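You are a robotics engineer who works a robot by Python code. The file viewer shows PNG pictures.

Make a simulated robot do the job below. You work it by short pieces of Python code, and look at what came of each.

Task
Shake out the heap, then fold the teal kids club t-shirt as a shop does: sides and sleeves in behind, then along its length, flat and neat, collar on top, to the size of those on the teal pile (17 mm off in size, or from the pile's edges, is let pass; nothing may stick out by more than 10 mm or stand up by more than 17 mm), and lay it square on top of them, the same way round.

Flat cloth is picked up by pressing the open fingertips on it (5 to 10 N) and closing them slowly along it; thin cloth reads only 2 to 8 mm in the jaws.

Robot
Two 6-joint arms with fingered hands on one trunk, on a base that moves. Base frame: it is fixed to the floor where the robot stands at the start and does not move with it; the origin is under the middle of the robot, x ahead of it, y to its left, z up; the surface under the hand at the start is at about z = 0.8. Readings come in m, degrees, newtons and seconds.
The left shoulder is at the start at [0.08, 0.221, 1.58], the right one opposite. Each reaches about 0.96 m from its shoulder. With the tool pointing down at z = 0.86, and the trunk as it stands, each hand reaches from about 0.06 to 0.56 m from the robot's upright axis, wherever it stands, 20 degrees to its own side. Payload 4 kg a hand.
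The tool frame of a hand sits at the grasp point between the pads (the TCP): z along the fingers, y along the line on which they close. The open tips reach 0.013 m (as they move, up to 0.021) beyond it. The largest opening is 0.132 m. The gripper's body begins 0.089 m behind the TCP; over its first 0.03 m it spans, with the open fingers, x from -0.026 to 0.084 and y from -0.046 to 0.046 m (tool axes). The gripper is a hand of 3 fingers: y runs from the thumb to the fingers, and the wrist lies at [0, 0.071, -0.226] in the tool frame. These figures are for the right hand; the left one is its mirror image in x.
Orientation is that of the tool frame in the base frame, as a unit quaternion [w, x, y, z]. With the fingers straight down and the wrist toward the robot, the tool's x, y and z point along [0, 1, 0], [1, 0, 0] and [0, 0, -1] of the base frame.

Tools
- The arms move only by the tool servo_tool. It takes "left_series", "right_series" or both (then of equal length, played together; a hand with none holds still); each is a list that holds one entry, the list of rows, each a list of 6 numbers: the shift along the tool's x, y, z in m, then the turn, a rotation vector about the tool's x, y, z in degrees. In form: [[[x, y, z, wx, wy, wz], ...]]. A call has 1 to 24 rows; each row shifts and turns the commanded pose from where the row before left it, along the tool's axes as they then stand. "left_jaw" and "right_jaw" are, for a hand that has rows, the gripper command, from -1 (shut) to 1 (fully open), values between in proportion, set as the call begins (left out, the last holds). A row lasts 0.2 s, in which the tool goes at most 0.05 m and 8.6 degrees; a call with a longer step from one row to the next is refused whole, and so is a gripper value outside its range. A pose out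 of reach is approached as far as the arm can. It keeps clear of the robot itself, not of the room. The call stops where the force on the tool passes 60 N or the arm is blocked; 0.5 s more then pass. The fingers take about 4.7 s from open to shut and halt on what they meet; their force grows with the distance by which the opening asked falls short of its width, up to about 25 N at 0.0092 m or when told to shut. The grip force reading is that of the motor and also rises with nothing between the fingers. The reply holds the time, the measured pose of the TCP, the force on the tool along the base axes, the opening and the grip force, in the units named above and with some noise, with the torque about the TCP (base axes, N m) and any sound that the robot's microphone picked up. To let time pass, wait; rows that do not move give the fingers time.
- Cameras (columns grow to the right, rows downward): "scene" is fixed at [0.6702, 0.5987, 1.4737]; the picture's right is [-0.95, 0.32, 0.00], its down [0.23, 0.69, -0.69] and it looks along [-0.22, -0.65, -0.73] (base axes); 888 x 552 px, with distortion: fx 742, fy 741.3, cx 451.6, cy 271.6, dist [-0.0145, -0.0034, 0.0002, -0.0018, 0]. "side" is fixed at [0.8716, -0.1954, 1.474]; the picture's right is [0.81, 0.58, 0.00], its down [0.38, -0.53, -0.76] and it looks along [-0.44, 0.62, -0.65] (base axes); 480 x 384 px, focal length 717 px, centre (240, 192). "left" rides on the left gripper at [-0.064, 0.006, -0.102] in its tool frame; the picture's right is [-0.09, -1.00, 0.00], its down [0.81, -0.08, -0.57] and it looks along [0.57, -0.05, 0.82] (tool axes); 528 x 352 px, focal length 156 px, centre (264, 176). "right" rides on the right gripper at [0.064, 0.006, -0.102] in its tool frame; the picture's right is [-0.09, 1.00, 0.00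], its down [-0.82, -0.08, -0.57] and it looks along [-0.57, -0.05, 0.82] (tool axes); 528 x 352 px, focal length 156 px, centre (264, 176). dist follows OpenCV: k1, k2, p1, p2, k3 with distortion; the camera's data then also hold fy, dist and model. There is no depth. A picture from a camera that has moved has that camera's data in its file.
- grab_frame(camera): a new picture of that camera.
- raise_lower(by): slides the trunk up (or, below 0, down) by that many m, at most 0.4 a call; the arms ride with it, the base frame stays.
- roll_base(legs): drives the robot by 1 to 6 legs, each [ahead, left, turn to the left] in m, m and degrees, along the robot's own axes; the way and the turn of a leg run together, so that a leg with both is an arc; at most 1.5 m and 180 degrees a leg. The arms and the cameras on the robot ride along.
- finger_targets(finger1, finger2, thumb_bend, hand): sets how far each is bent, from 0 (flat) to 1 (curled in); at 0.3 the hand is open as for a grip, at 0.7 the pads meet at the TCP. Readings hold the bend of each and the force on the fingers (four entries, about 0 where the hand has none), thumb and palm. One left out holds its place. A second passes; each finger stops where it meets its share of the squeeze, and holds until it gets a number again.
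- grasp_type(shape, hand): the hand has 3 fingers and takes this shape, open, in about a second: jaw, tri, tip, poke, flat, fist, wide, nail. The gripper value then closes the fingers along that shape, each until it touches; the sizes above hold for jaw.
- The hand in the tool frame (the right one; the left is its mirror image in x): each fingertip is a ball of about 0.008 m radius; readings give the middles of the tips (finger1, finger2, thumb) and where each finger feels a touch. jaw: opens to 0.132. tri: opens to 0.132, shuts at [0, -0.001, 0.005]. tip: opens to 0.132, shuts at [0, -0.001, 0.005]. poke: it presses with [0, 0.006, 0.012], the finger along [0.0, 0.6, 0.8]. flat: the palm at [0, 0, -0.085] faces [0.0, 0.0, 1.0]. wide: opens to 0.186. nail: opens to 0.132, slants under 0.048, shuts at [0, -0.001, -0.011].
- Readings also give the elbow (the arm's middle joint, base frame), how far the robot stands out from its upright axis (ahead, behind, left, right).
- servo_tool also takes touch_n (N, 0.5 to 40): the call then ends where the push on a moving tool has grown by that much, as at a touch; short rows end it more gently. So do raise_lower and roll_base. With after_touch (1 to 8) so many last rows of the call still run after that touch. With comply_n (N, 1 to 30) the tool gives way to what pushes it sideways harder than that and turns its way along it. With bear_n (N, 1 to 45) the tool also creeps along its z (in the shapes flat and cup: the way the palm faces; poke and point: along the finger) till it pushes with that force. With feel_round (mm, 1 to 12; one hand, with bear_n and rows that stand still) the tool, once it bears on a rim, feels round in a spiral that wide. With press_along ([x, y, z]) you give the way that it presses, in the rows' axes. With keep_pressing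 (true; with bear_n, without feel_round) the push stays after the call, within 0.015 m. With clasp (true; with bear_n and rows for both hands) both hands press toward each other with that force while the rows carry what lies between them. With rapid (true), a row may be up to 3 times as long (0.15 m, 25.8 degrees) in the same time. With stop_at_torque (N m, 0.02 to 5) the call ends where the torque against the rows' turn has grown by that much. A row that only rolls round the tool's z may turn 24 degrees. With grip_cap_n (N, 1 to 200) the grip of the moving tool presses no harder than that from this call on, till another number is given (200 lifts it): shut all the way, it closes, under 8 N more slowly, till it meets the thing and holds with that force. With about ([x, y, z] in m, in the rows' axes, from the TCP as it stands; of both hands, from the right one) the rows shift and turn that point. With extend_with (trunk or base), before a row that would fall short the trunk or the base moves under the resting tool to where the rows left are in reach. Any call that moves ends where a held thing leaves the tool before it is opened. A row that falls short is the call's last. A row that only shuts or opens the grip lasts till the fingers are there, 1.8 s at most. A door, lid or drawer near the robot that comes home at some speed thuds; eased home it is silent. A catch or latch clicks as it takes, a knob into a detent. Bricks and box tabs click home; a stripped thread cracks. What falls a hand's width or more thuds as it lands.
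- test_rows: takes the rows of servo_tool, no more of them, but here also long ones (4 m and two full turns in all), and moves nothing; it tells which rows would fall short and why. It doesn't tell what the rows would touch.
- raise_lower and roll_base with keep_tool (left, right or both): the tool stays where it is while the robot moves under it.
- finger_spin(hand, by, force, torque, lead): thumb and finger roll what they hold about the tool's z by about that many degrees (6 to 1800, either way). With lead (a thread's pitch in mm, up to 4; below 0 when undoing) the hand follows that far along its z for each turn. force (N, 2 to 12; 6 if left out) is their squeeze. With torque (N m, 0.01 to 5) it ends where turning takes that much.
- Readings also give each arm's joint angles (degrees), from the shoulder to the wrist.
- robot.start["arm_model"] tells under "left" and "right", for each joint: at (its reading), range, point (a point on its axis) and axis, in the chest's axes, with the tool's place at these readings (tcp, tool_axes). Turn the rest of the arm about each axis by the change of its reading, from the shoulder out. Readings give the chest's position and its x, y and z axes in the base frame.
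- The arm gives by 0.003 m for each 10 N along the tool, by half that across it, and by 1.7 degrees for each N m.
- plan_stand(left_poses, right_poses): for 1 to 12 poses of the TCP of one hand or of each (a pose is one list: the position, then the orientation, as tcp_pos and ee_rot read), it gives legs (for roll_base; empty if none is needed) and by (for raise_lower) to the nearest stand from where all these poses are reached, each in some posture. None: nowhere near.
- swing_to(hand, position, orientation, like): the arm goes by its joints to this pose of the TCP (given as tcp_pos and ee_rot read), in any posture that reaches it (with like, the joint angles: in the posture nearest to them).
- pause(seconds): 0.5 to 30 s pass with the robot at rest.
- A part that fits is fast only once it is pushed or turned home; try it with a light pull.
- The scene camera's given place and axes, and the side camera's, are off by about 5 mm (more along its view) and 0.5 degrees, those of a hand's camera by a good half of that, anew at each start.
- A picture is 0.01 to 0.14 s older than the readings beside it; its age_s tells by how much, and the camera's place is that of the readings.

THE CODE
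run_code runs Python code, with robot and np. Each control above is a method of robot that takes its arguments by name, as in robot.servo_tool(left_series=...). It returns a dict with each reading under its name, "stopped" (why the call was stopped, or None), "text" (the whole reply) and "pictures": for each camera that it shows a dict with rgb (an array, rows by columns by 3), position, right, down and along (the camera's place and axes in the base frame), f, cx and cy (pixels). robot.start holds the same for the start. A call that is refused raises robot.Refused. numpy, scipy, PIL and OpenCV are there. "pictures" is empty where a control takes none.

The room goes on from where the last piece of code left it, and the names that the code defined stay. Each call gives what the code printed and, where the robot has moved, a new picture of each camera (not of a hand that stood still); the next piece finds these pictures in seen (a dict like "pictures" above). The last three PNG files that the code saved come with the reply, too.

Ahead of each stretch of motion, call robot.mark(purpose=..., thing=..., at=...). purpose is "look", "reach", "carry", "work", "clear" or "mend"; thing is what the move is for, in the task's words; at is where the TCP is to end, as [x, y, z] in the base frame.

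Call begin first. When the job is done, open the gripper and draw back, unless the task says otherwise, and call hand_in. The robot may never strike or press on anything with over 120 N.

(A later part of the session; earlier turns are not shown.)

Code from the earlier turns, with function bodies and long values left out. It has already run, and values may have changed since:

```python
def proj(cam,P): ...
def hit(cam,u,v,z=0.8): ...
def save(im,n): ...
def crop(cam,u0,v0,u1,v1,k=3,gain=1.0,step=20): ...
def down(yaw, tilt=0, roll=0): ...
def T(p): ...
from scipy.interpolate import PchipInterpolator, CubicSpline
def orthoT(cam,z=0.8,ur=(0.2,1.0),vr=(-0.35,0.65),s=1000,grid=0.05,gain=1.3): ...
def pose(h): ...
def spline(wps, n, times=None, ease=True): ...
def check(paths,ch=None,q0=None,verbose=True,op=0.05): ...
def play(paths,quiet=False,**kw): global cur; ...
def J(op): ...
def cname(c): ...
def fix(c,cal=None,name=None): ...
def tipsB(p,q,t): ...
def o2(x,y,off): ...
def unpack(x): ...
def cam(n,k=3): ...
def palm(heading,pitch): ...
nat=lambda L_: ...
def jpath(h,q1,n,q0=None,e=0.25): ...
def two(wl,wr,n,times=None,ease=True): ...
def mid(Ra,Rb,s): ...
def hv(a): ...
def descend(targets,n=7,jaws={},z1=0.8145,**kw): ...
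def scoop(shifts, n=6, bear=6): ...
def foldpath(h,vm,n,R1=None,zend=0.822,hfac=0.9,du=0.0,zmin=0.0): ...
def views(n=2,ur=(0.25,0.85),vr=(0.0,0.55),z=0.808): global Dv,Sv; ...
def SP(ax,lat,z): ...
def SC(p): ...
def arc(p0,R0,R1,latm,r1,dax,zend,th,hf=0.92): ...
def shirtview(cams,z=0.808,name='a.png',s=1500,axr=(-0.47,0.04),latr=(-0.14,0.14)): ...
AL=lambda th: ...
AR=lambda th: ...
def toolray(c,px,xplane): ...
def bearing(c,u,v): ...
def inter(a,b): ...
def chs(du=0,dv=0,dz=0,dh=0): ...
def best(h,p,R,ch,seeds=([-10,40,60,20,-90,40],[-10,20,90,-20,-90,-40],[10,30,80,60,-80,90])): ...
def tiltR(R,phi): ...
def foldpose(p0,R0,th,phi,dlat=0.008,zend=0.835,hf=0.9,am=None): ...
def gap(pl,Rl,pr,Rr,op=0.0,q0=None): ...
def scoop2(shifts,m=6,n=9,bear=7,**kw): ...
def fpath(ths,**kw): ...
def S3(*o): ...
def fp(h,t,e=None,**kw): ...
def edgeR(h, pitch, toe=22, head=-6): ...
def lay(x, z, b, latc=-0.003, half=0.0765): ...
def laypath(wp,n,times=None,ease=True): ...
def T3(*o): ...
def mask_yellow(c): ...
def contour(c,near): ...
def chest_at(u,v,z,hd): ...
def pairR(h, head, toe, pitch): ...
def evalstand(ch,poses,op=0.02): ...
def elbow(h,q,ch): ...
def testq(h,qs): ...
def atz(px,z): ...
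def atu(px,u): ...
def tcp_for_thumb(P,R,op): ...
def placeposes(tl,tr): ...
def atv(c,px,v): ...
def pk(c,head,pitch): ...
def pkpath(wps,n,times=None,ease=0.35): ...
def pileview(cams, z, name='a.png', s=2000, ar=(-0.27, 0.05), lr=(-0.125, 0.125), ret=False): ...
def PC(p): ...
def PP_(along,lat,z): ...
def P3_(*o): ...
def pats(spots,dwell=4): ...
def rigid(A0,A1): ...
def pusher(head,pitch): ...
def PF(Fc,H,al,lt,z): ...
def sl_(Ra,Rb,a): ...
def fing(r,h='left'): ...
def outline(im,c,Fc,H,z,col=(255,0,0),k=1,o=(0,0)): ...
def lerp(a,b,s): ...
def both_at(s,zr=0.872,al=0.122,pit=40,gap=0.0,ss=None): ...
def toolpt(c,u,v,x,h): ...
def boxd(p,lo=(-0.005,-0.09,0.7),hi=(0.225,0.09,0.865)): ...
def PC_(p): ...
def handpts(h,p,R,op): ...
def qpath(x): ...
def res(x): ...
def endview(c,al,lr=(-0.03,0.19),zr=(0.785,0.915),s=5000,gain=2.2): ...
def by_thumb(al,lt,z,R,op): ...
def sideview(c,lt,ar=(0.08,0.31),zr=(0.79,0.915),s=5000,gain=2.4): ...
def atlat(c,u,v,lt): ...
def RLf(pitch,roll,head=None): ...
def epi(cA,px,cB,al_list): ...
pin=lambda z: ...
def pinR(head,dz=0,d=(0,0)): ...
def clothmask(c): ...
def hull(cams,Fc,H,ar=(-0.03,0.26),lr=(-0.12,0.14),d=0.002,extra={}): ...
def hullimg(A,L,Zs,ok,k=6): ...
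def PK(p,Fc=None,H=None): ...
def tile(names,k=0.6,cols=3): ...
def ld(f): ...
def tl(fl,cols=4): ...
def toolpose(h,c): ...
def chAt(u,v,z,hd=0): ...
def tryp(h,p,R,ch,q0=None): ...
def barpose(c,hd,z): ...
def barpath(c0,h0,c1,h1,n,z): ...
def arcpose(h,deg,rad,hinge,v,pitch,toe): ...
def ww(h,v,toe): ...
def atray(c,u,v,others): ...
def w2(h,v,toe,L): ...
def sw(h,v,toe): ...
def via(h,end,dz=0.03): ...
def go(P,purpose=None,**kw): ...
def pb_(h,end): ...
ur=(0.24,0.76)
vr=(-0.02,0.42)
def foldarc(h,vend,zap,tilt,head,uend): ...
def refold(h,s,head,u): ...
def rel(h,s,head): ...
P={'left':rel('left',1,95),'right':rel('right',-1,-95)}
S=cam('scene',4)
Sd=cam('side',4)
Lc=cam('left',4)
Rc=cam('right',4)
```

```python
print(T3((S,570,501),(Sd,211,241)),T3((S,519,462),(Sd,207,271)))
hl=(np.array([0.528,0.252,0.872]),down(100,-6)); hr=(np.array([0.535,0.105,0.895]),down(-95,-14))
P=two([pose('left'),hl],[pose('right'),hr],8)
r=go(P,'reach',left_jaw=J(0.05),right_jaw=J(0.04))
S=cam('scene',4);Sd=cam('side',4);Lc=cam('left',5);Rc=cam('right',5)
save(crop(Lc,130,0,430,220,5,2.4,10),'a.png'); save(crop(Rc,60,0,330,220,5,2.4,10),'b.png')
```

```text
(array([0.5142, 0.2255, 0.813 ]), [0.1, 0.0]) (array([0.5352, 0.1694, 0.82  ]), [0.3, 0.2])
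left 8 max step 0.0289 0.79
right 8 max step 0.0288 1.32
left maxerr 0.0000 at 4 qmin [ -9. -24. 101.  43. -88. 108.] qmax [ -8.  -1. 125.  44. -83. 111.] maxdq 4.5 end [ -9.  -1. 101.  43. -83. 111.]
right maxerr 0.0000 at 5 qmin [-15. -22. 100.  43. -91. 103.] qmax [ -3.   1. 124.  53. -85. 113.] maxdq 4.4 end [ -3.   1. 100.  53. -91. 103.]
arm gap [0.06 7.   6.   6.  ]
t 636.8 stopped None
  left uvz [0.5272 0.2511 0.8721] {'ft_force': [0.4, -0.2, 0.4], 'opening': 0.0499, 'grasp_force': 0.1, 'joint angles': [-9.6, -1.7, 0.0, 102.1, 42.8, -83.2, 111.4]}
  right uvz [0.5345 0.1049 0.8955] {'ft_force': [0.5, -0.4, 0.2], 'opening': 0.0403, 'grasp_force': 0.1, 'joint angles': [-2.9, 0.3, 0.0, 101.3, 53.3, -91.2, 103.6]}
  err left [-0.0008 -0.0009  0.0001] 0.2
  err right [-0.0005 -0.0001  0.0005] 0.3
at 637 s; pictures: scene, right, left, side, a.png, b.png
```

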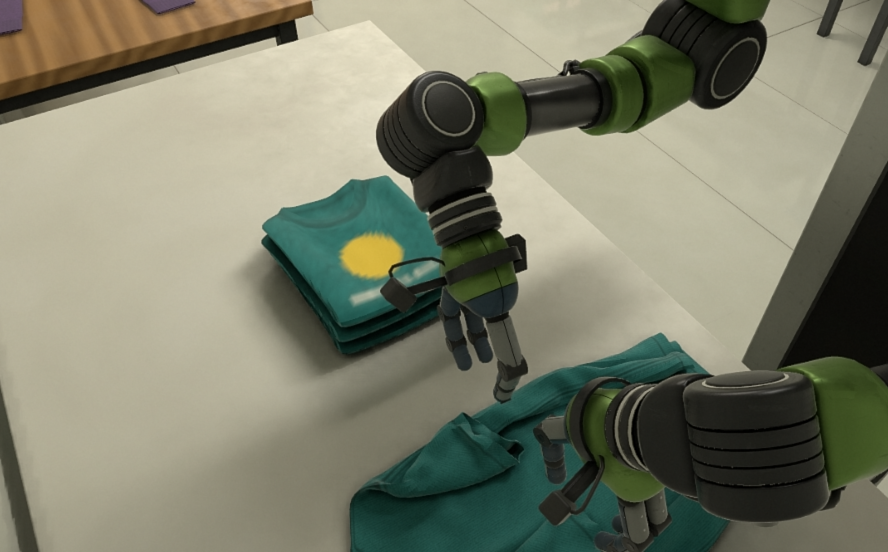

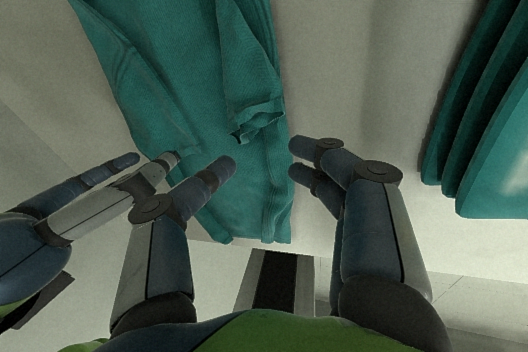

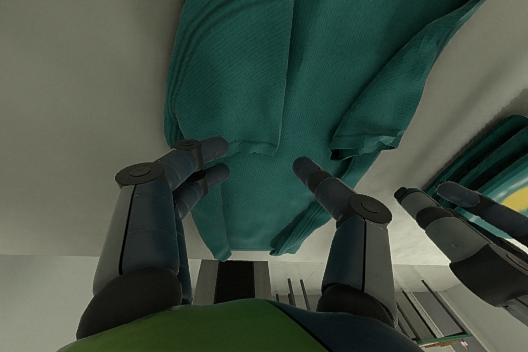

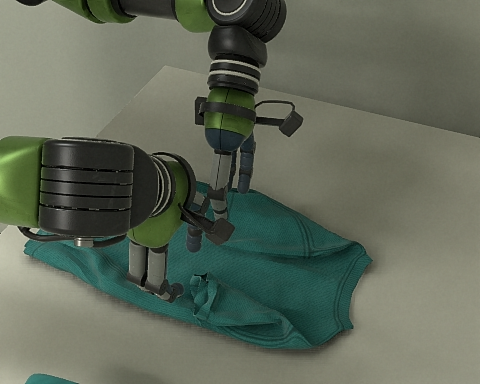

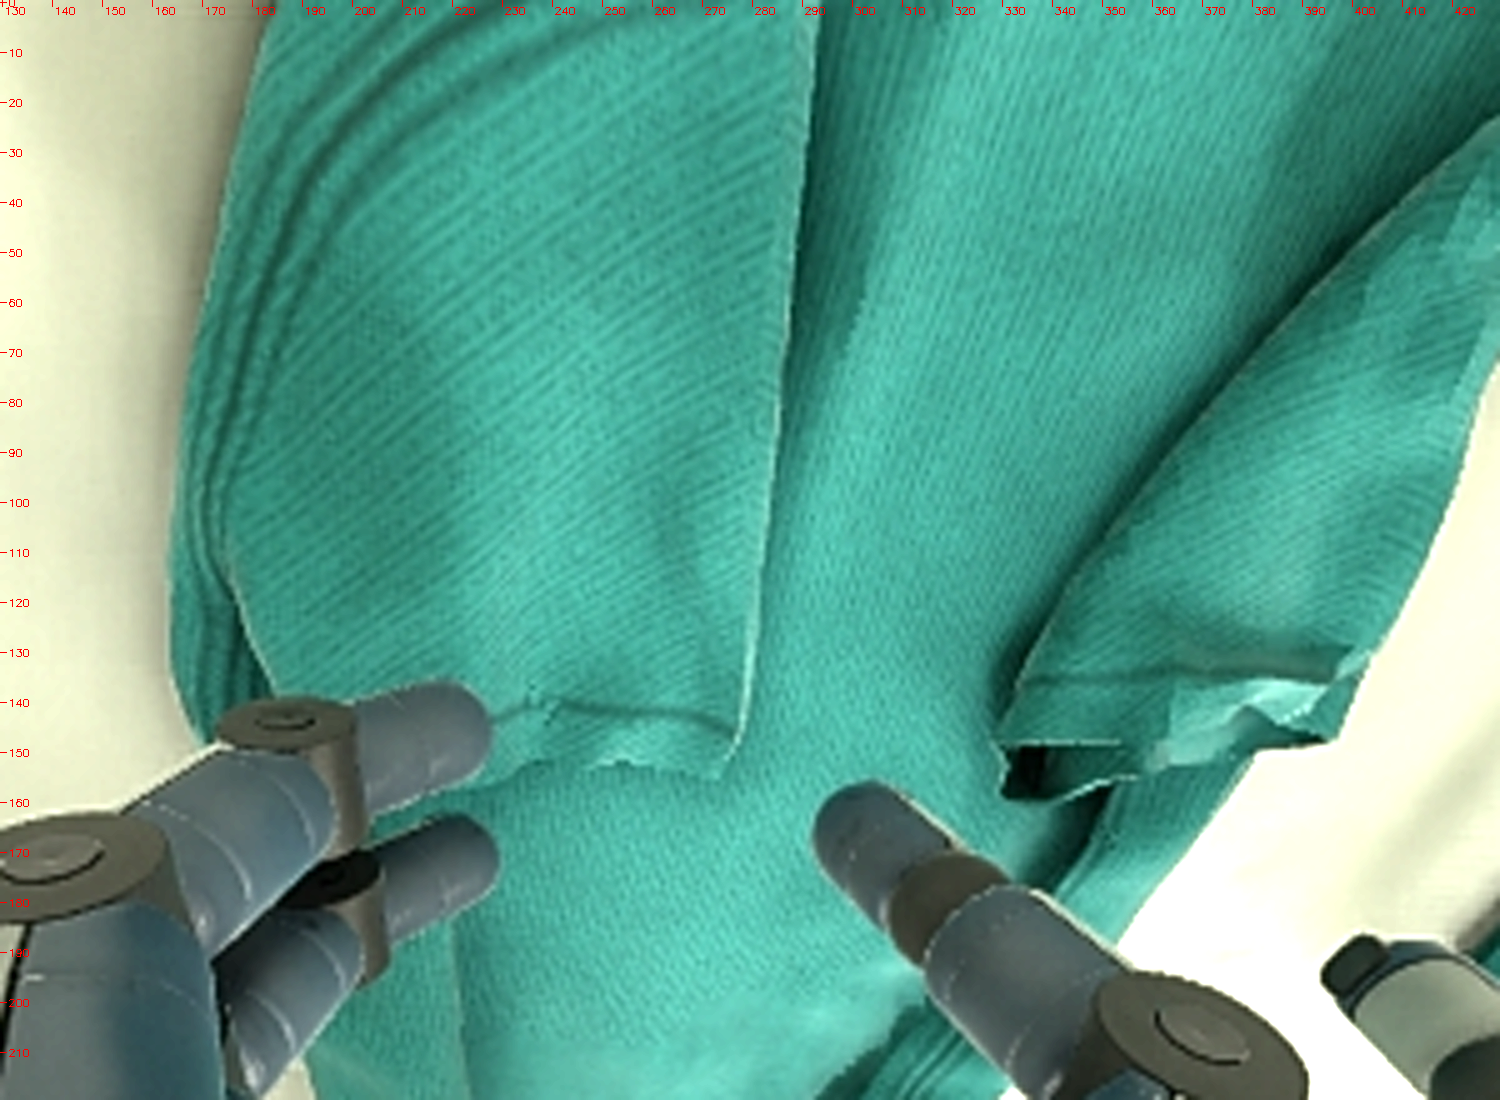

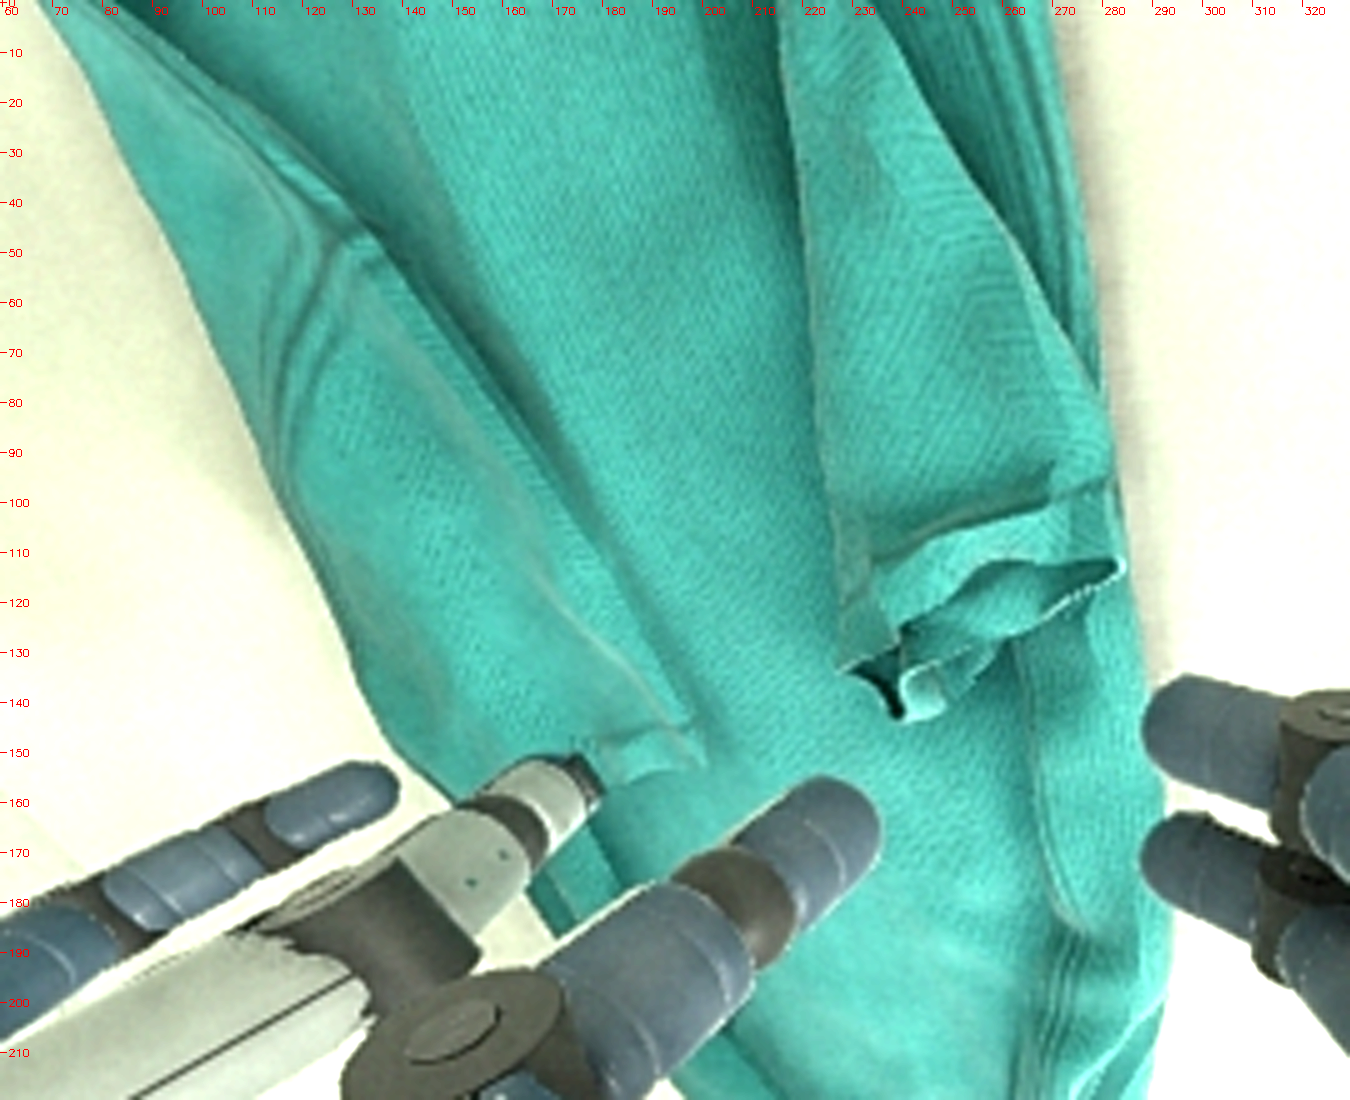

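```python
print('L corner',T3((Lc,274,155),(Rc,201,153),(Sd,211,241)))
print('L stitch',T3((Lc,277,146),(Rc,197,143),(Sd,218,245)))
print('L seam',T3((Rc,131,45),(Sd,306,257)))
print('R corner',T3((Lc,328,148),(Rc,227,134),(Sd,207,271),(S,519,462)))
print('R stitch',T3((Lc,333,136),(Rc,227,121),(S,505,467)))
print('R low',T3((Rc,284,113),(S,463,412),(Lc,397,147)))
print('R mid',T3((Lc,332,159),(Rc,239,143),(S,523,449)))
# left top edge: intersect left-camera edge with right-camera edge
eR=np.array([(197,143),(186,122),(176,102),(165,86),(150,67),(134,48)],float); f=PchipInterpolator(eR[::-1,1],eR[::-1,0])
for px in [(279,135),(282,115),(285,85),(288,50),(291,15)]:
    best=min(((abs(float(f(np.clip(proj(Rc,hit(Lc,*px,z))[1],48,143)))-proj(Rc,hit(Lc,*px,z))[0]),z) for z in np.arange(0.80,0.85,0.0005)))
    print(px,T(hit(Lc,*px,best[1])).round(4),round(best[0],1))
```

```text
L corner (array([0.5119, 0.2249, 0.8138]), [0.1, 1.7, 1.9])
L stitch (array([0.5242, 0.2246, 0.8122]), [1.3, 0.6, 1.0])
L seam (array([0.6388, 0.2457, 0.818 ]), [1.0, 0.8])
R corner (array([0.5356, 0.1692, 0.8202]), [0.5, 0.2, 0.0, 0.7])
R stitch (array([0.5491, 0.1661, 0.8156]), [0.9, 0.9, 1.5])
R low (array([0.5551, 0.095 , 0.8278]), [1.7, 1.5, 2.4])
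R mid (array([0.5229, 0.1573, 0.819 ]), [1.4, 0.6, 1.7])
(279, 135) [0.5356 0.2264 0.8125] 0.1
(282, 115) [0.5558 0.2294 0.8105] 0.1
(285, 85) [0.5816 0.2345 0.807 ] 0.1
(288, 50) [0.6064 0.241  0.8085] 0.1
(291, 15) [0.6259 0.2465 0.8115] 0.1
at 637 s; pictures: none, as the robot has not moved
```

```python
Rg=down(98,0); g=np.array([0.533,0.236,0.8188])
P={'left':spline([pose('left'),(g+[0,0,0.018],Rg),(g,Rg)],7,times=[0,2,3.4])}
r=go(P,'reach',left_jaw=J(0.034)); fing(r,'left')
p,R=pose('left'); d=0.014*hv(98)
P={'left':[(p+d*min(1,k/6),R) for k in range(1,10)]}
r=play(P,left_jaw=-1); fing(r,'left')
Lc=cam('left',3);Rc=cam('right',3)
save(np.hstack([crop(Lc,170,60,370,220,4,2.4,10),crop(Rc,90,60,290,220,4,2.4,10)]),'a.png')
```

```text
left 7 max step 0.0114 1.92
left maxerr 0.0000 at 6 qmin [-14.  -1.  90.  37. -82. 109.] qmax [-10.   2. 100.  42. -77. 111.] maxdq 2.4 end [-14.   2.  90.  37. -77. 109.]
arm gap [0.037 6.    6.    6.   ]
t 638.5 stopped None
  left uvz [0.5334 0.2364 0.8189] {'ft_force': [0.6, 0.0, 0.7], 'opening': 0.0349, 'grasp_force': 0.0, 'joint angles': [-14.5, 1.4, 0.0, 91.3, 37.3, -77.5, 109.7]}
  right uvz [0.5349 0.1046 0.8951] {'ft_force': [0.7, -0.4, 0.7], 'opening': 0.0403, 'grasp_force': 0.1, 'joint angles': [-2.9, 0.3, 0.0, 101.3, 53.2, -91.2, 103.6]}
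  err left [0.0004 0.0004 0.0001] 0.1
638.5 [0.6, 0.6, 0.59] [[-0.0128, 0.0252, 0.005], [0.0117, 0.0247, 0.0052], [-0.0003, -0.0257, 0.004]] [0.1, 0.0, 0.0, 0.0, 0.1, 0.0] 0.0349 None
t 640.9 stopped None
  left uvz [0.5315 0.2502 0.819 ] {'ft_force': [0.3, -0.3, 2.3], 'opening': 0.0, 'grasp_force': 24.7, 'joint angles': [-12.6, 0.6, 0.0, 92.2, 37.7, -78.8, 108.3]}
  right uvz [0.5349 0.1047 0.8951] {'ft_force': [0.6, -0.5, 0.5], 'opening': 0.0403, 'grasp_force': 0.0, 'joint angles': [-2.9, 0.4, 0.0, 101.2, 53.2, -91.1, 103.6]}
  err left [ 0.     -0.      0.0001] 0.0
640.9 [0.71, 0.71, 0.7] [[-0.0124, 0.006, 0.0063], [0.0114, 0.0052, 0.0061], [0.0001, -0.0071, 0.0042]] [0.0, 0.1, 0.0, 0.1, 0.1, 0.0] 0.0 None
at 641 s; pictures: scene, left, side, a.png
```

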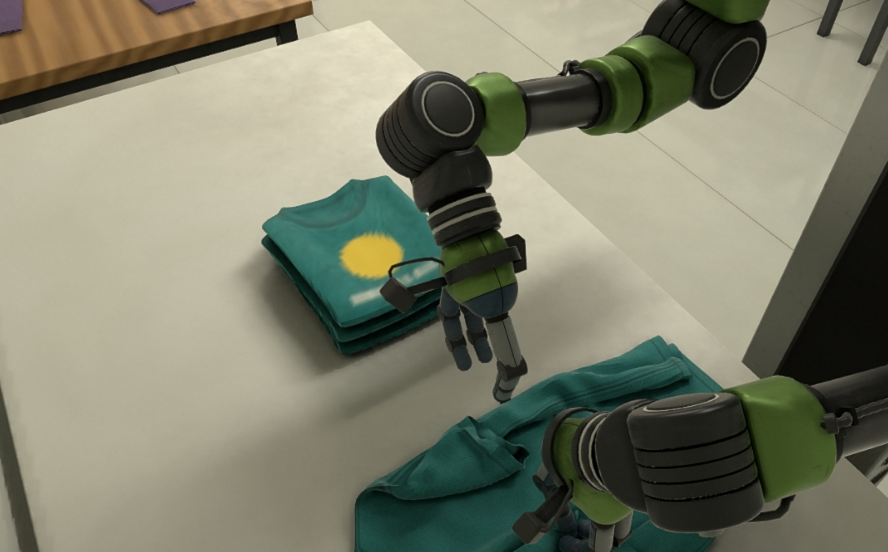

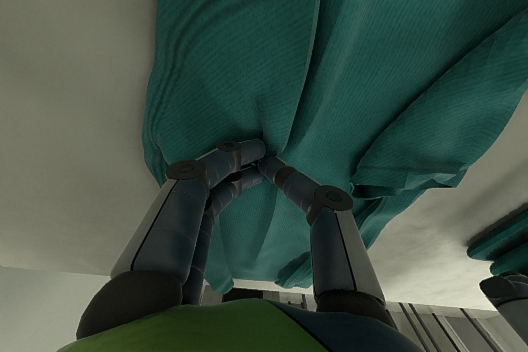

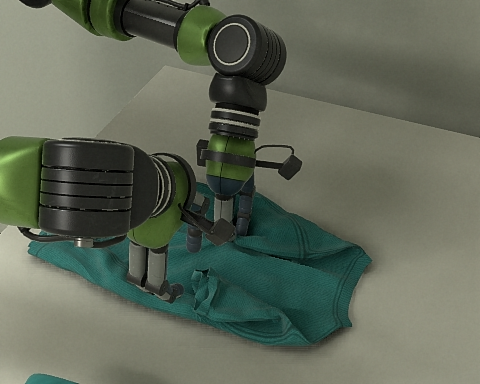

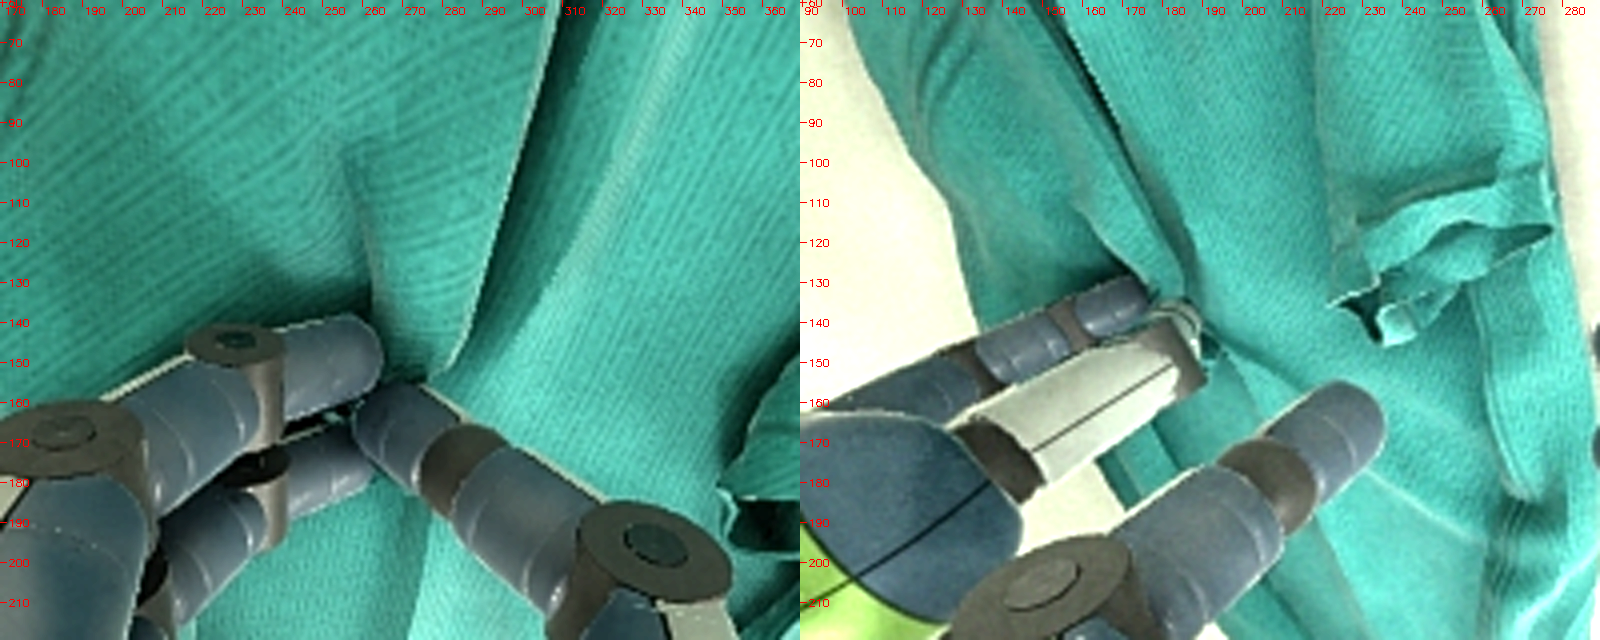

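```python
p,R=pose('left')
r=play({'left':[(p+np.array([0,-0.0015,0.005])*k,R) for k in range(1,6)]}); fing(r,'left')
Lc=cam('left',3);Rc=cam('right',3);Sd=cam('side',3)
save(np.hstack([crop(Lc,170,60,370,220,4,2.4,10),crop(Rc,90,60,290,220,4,2.4,10)]),'a.png'); save(crop(Sd,150,170,380,360,5,1.7),'b.png')
```

```text
t 642.6 stopped None
  left uvz [0.5317 0.2426 0.8435] {'ft_force': [0.1, 0.3, 0.2], 'opening': 0.0, 'grasp_force': 25.0, 'joint angles': [-13.7, 0.8, 0.0, 96.1, 37.0, -81.3, 111.6]}
  right uvz [0.5349 0.1046 0.8952] {'ft_force': [0.9, -0.4, 0.4], 'opening': 0.0403, 'grasp_force': 0.1, 'joint angles': [-2.9, 0.3, 0.0, 101.3, 53.2, -91.2, 103.6]}
  err left [ 0.0002 -0.0001 -0.0005] 0.0
642.6 [0.71, 0.71, 0.7] [[-0.0122, 0.0056, 0.0059], [0.0121, 0.0042, 0.005], [-0.0004, -0.0057, 0.0037]] [0.0, 0.0, 0.1, 0.0, 0.1, 0.1] 0.0 None
at 643 s; pictures: scene, left, side, a.png, b.png
```

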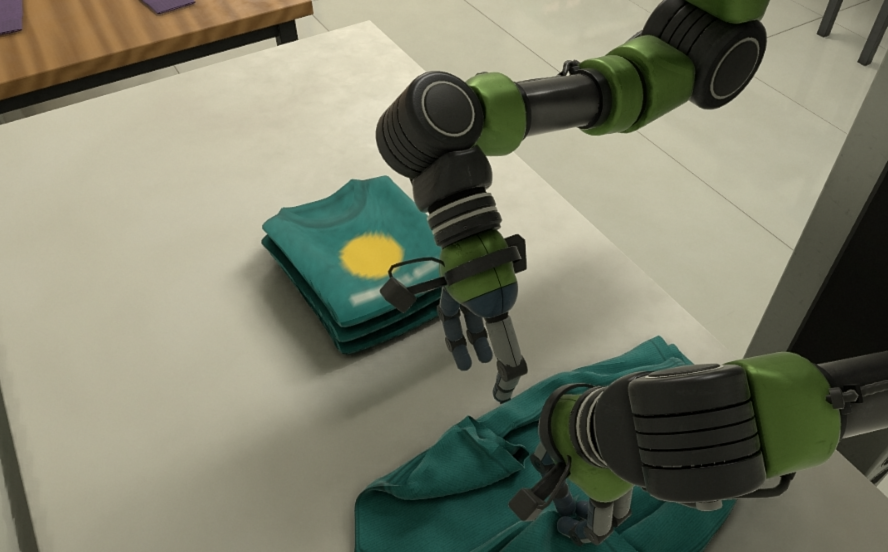

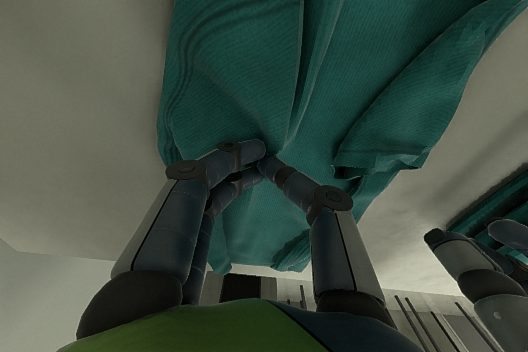

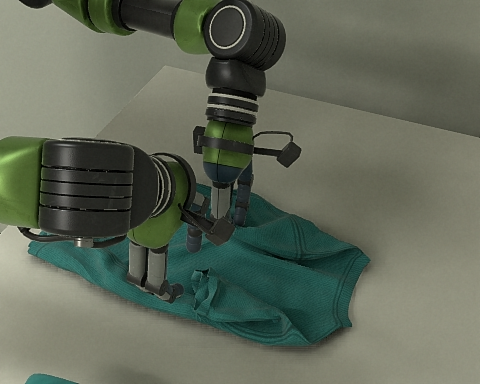

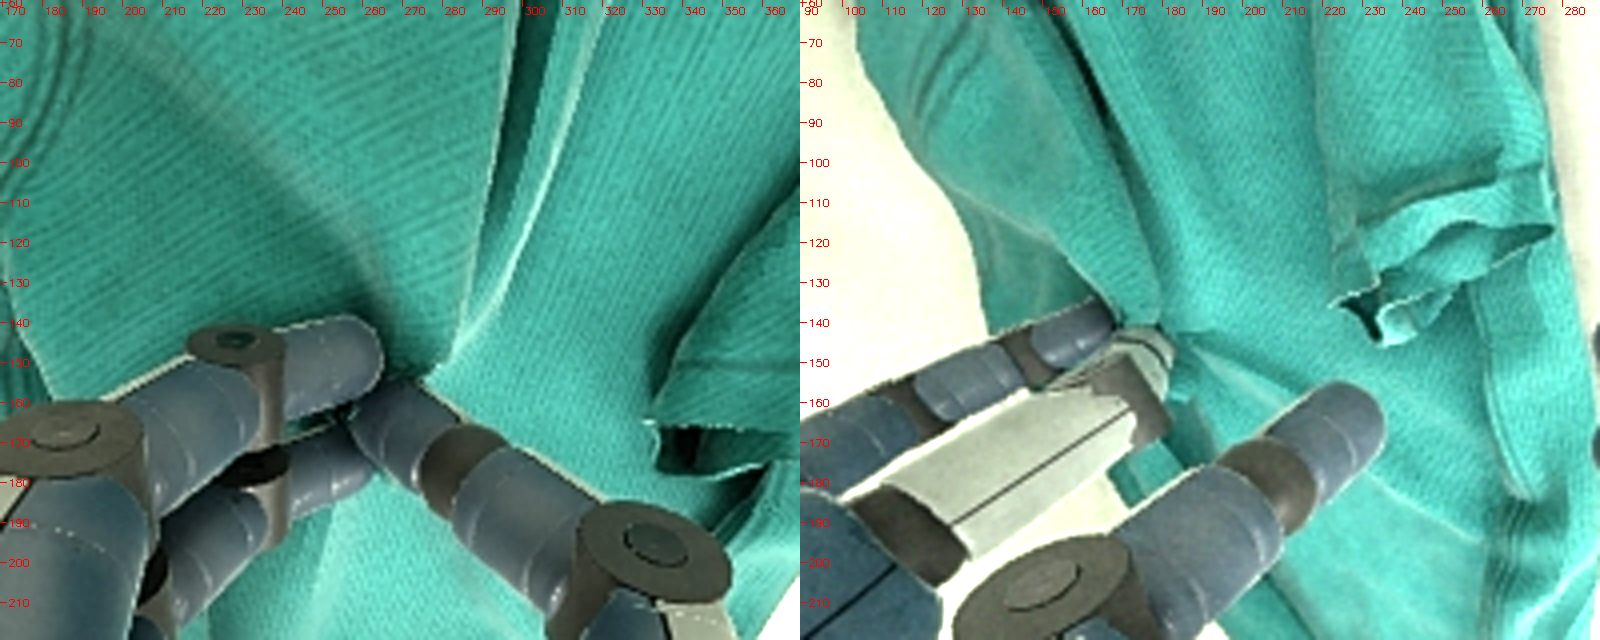

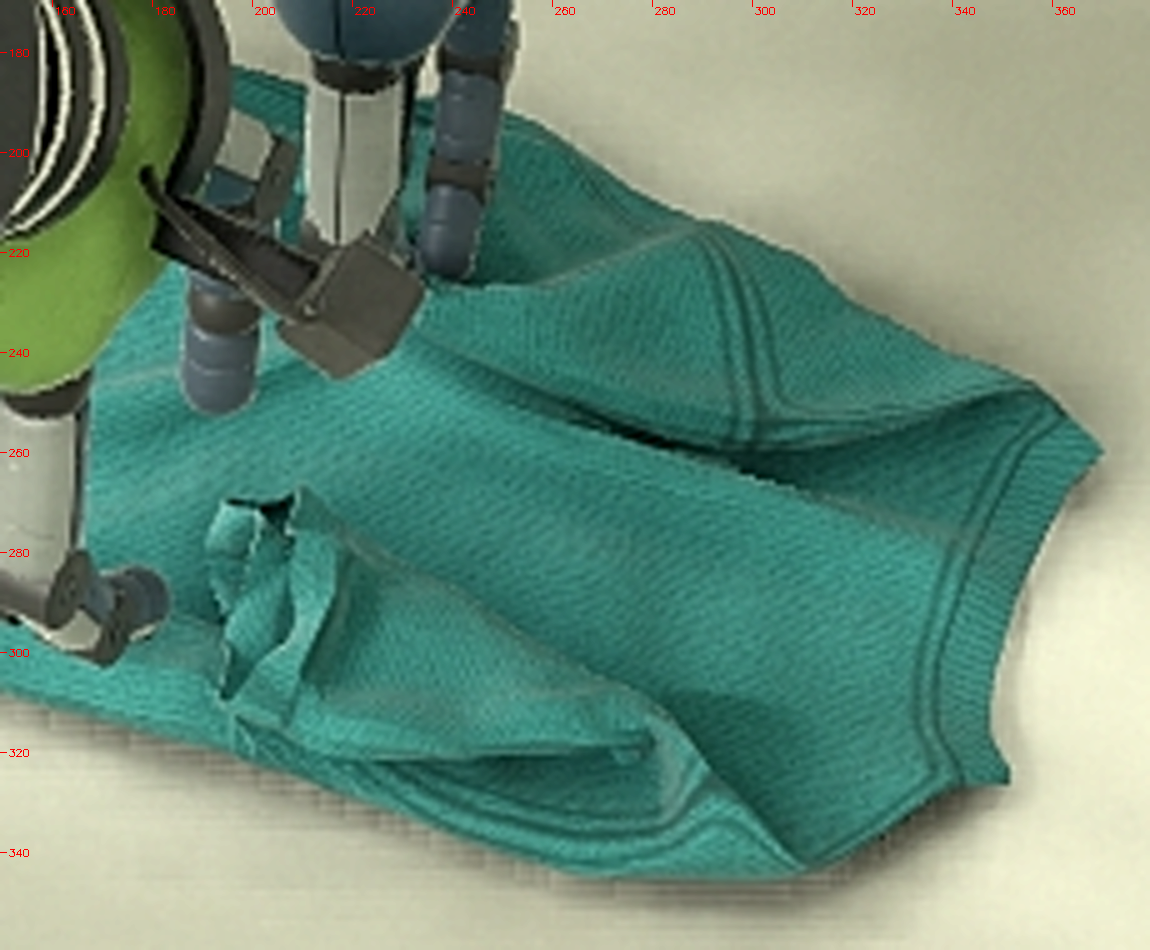

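```python
Rp=down(-100,-28); g=np.array([0.484,0.200,0.8215])
P={'right':spline([pose('right'),(np.array([0.49,0.165,0.875]),down(-99,-26)),(g+[0,-0.004,0.016],Rp),(g,Rp)],10,times=[0,2,3.4,4.4])}
check(P,op=0.0)
r=go(P,'mend',right_jaw=-1)
p,R=pose('right')
r=play({'right':[(p-[0,0,0.002*k],R) for k in range(1,7)]},touch_n=5); fing(r,'right')
```

```text
right maxerr 0.0000 at 3 qmin [-13.  -8.  91.  55. -89.  92.] qmax [ -4.  -1. 103.  69. -67. 104.] maxdq 4.1 end [-13.  -8.  91.  69. -67.  92.]
arm gap [0.014 6.    3.    6.   ]
right 10 max step 0.0231 3.4
right maxerr 0.0000 at 3 qmin [-13.  -8.  91.  55. -89.  92.] qmax [ -4.  -1. 103.  69. -67. 104.] maxdq 4.1 end [-13.  -8.  91.  69. -67.  92.]
arm gap [0.014 5.    3.    6.   ]
t 646.1 stopped None
  left uvz [0.5318 0.2427 0.8436] {'ft_force': [0.2, 0.2, -0.1], 'opening': 0.0, 'grasp_force': 25.0, 'joint angles': [-13.7, 0.8, 0.0, 96.0, 37.0, -81.3, 111.6]}
  right uvz [0.4835 0.1998 0.8216] {'ft_force': [2.0, -0.2, 1.0], 'opening': 0.0, 'grasp_force': 25.3, 'joint angles': [-12.8, -8.2, 0.0, 91.8, 68.7, -67.2, 92.0]}
  err right [-0.0005 -0.0002  0.0001] 0.2
t 648.1 stopped stopped in row 6 (right hand): the force on the tool changed by as much as was asked; the commanded pose now lies on the row's line, as far along as the tool got
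  left uvz [0.532  0.2427 0.8436] {'ft_force': [0.1, 0.1, 0.0], 'opening': 0.0, 'grasp_force': 24.9, 'joint angles': [-13.7, 0.9, 0.0, 96.0, 37.0, -81.3, 111.6]}
  right uvz [0.4844 0.2003 0.8137] {'ft_force': [1.6, -0.3, 3.6], 'opening': 0.0, 'grasp_force': 25.3, 'joint angles': [-12.8, -7.8, 0.0, 90.0, 69.3, -66.6, 90.6]}
  err right [0.0009 0.0004 0.0041] 0.1
648.1 [0.73, 0.73, 0.7] [[0.0115, 0.0015, 0.0038], [-0.012, -0.001, 0.0055], [-0.0002, 0.0016, 0.002]] [0.0, 0.0, 0.0, 0.0, 0.0, 0.0] 0.0 stopped in row 6 (right hand): the force on the tool changed by as much as was asked; the commanded pose now lies on the row's line, as far along as the tool got
at 648 s; pictures: scene, right, side
```

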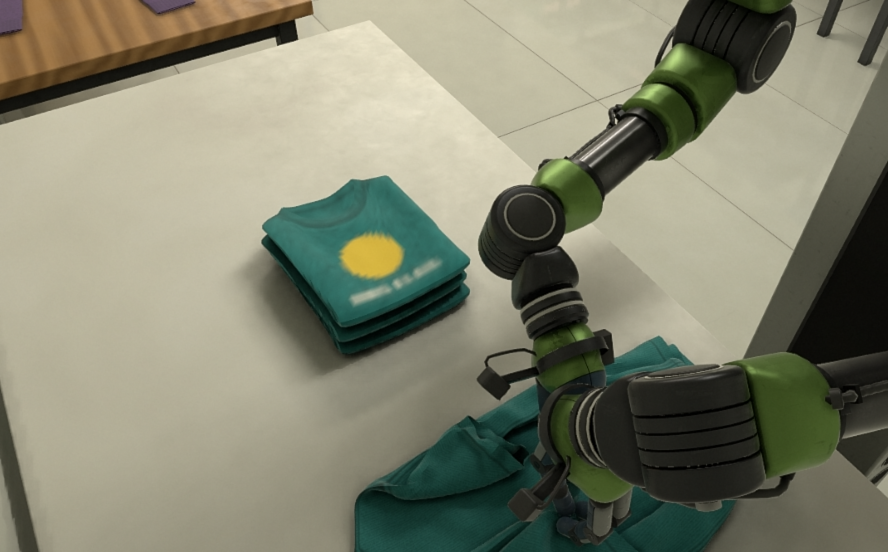

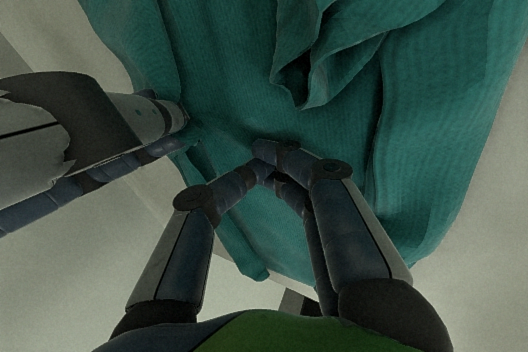

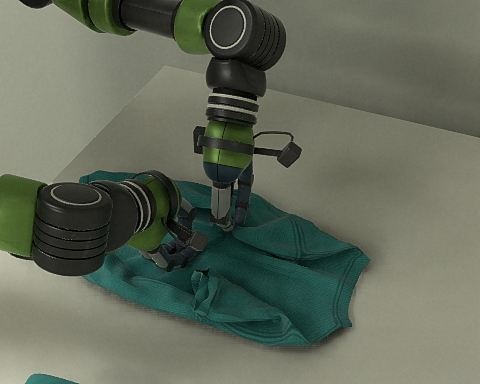

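```python
p,R=pose('right')
r=play({'right':[(p-[0,0,0.0012],R),(p-[0,0,0.0022],R)]})
p,R=pose('left'); d=np.array([0.016,0.022,0.02])
r=play({'left':[(p,R)]*2+[(p+d*k/10,R) for k in range(1,11)]},left_jaw=-1,grip_cap_n=2); fing(r,'left')
Lc=cam('left',3);Rc=cam('right',3);Sd=cam('side',3)
save(np.hstack([crop(Lc,170,60,370,220,4,2.4,10),crop(Rc,90,40,290,200,4,2.6,10)]),'a.png'); save(crop(Sd,150,150,380,360,5,1.7),'b.png')
```

```text
t 648.8 stopped None
  left uvz [0.5316 0.2426 0.8437] {'ft_force': [0.3, 0.1, -0.2], 'opening': 0.0, 'grasp_force': 25.4, 'joint angles': [-13.7, 0.8, 0.0, 96.0, 37.0, -81.3, 111.6]}
  right uvz [0.4843 0.2002 0.8133] {'ft_force': [1.6, -0.6, 7.2], 'opening': 0.0, 'grasp_force': 25.0, 'joint angles': [-12.8, -7.8, 0.0, 89.8, 69.4, -66.6, 90.4]}
  err right [-0.     -0.0001  0.0018] 0.2
t 651.6 stopped None
  left uvz [0.5478 0.2649 0.8636] {'ft_force': [0.1, -0.6, 0.2], 'opening': 0.0, 'grasp_force': 1.9, 'joint angles': [-10.0, 2.6, 0.0, 97.2, 37.7, -86.0, 110.6]}
  right uvz [0.4843 0.2002 0.8133] {'ft_force': [1.0, -0.6, 7.2], 'opening': 0.0, 'grasp_force': 25.0, 'joint angles': [-12.8, -7.8, 0.0, 89.8, 69.4, -66.6, 90.4]}
  err left [ 0.0002  0.0003 -0.0001] 0.0
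651.6 [0.7, 0.71, 0.7] [[-0.0119, 0.0064, 0.0061], [0.0114, 0.0047, 0.0054], [0.0005, -0.0075, 0.0046]] [0.0, 0.0, 0.1, 0.0, 0.0, 0.0] 0.0 None
at 652 s; pictures: scene, left, side, a.png, b.png
```

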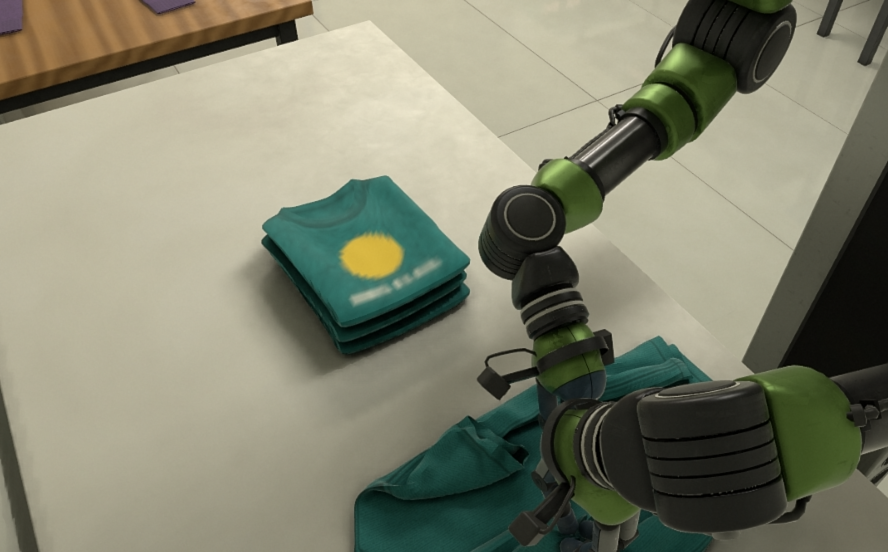

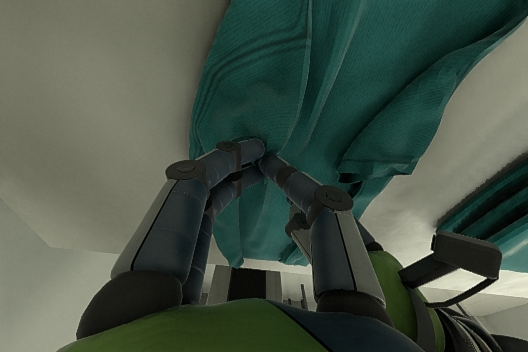

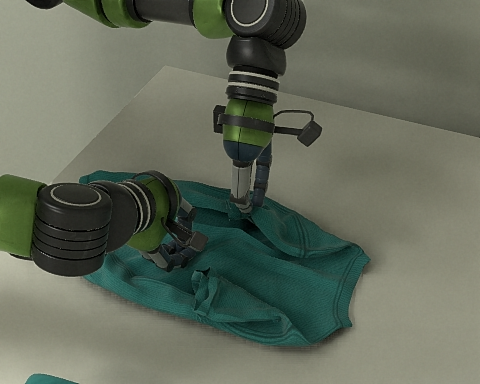

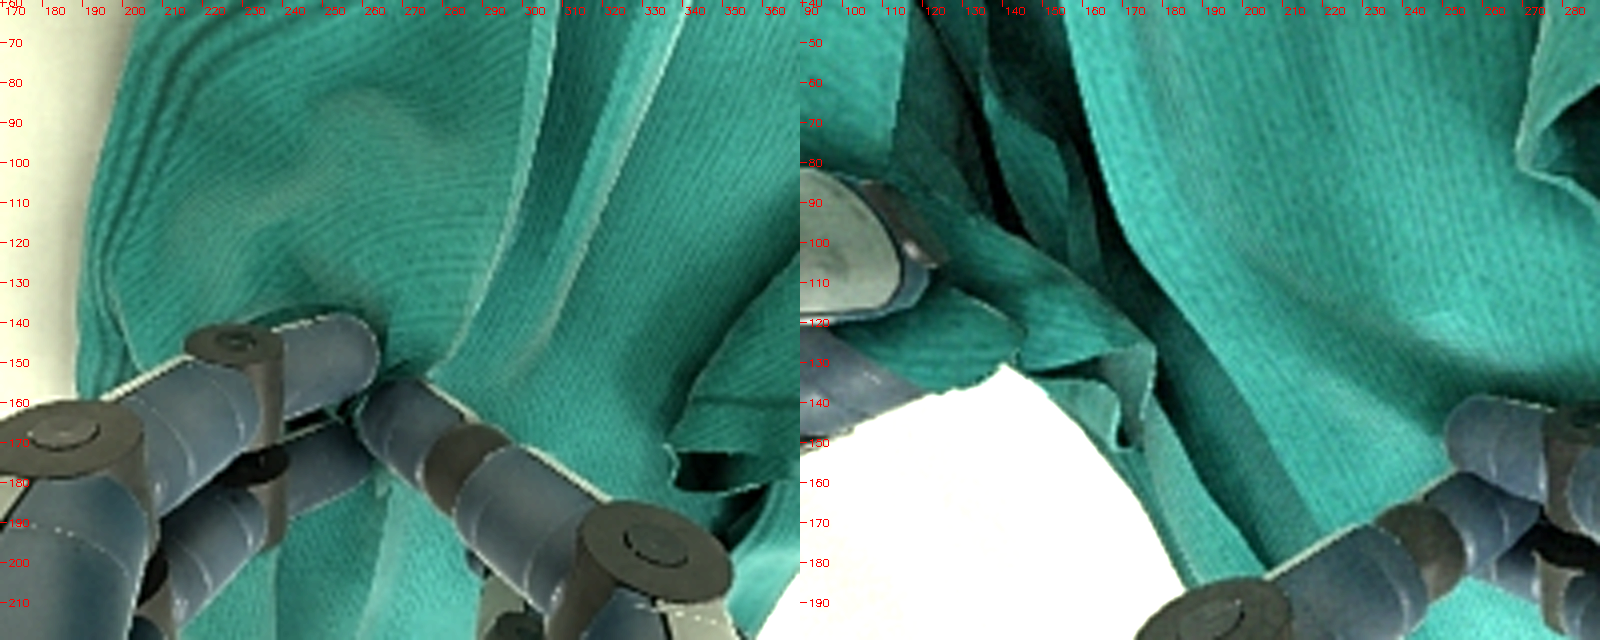

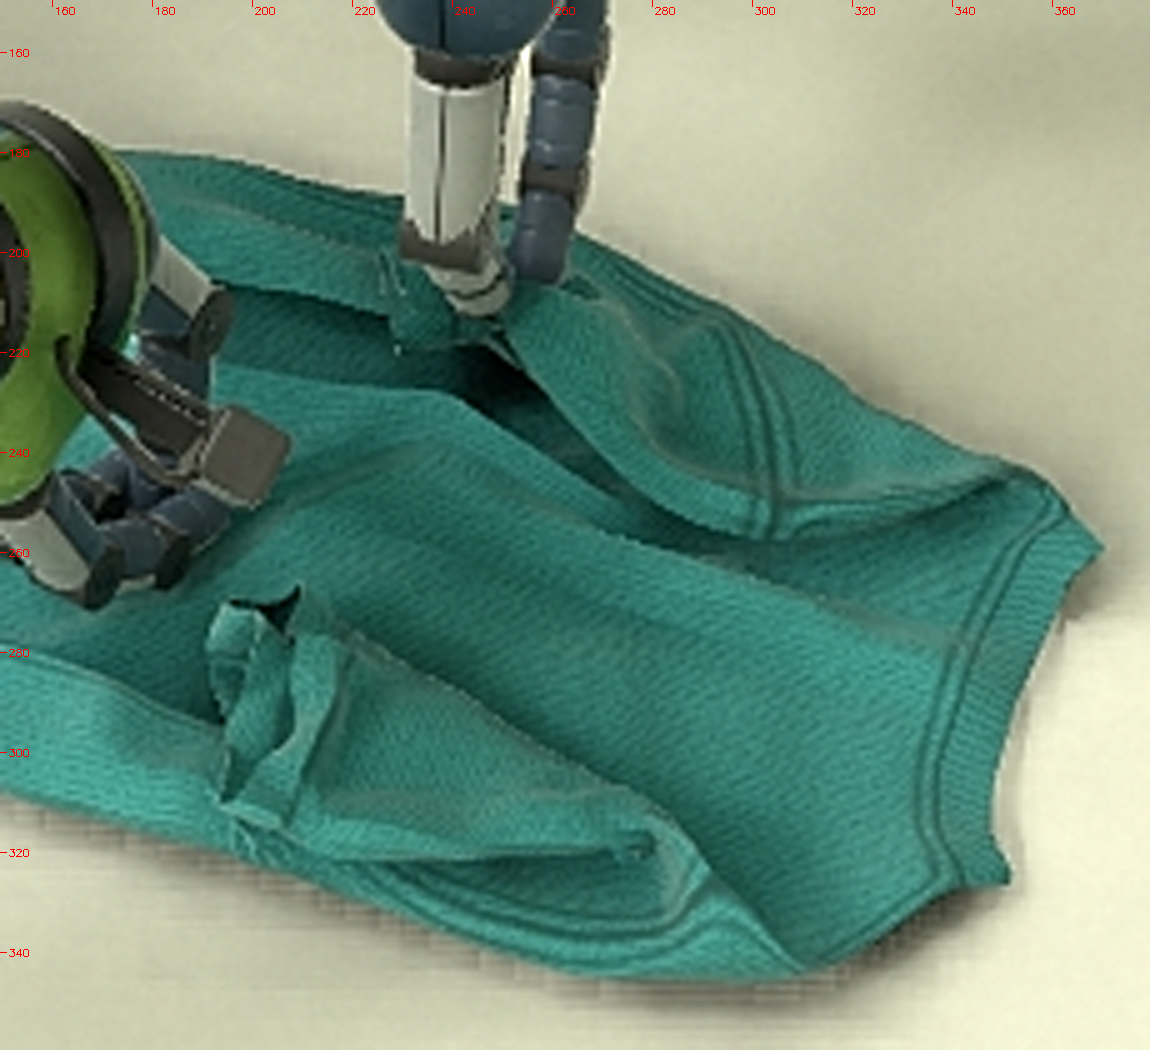

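```python
P={'left':spline([pose('left'),(np.array([0.556,0.305,0.89]),down(98,-6)),(np.array([0.568,0.385,0.885]),down(95,-16)),(np.array([0.575,0.44,0.842]),down(92,-24))],13)}
P['left']=[pose('left')]+P['left']
r=go(P,'mend',left_jaw=-1,grip_cap_n=200); fing(r,'left')
Lc=cam('left',3);Sd=cam('side',3)
save(crop(Sd,60,120,390,360,4,1.7),'b.png')
```

```text
left 14 max step 0.0215 2.67
left maxerr 0.0000 at 11 qmin [ -10.    3.   70.   38. -107.   75.] qmax [ 24.  14.  99.  61. -86. 110.] maxdq 4.2 end [  24.   14.   70.   61. -107.   75.]
arm gap [0.047 0.    6.    6.   ]
t 655.8 stopped None
  left uvz [0.5746 0.4404 0.842 ] {'ft_force': [0.4, -0.7, 0.8], 'opening': 0.0, 'grasp_force': 24.8, 'joint angles': [24.5, 13.4, 0.0, 72.2, 60.7, -107.3, 75.8]}
  right uvz [0.4844 0.2005 0.8133] {'ft_force': [1.6, -0.7, 7.5], 'opening': 0.0, 'grasp_force': 25.2, 'joint angles': [-12.8, -7.8, 0.0, 89.9, 69.4, -66.6, 90.4]}
  err left [-0.0004  0.0004 -0.    ] 0.2
655.8 [0.71, 0.71, 0.7] [[-0.012, 0.0045, 0.0047], [0.0123, 0.0043, 0.0066], [0.0002, -0.006, 0.004]] [0.0, 0.0, 0.1, 0.0, 0.1, 0.0] 0.0 None
at 661 s; pictures: scene, left, side, b.png
```

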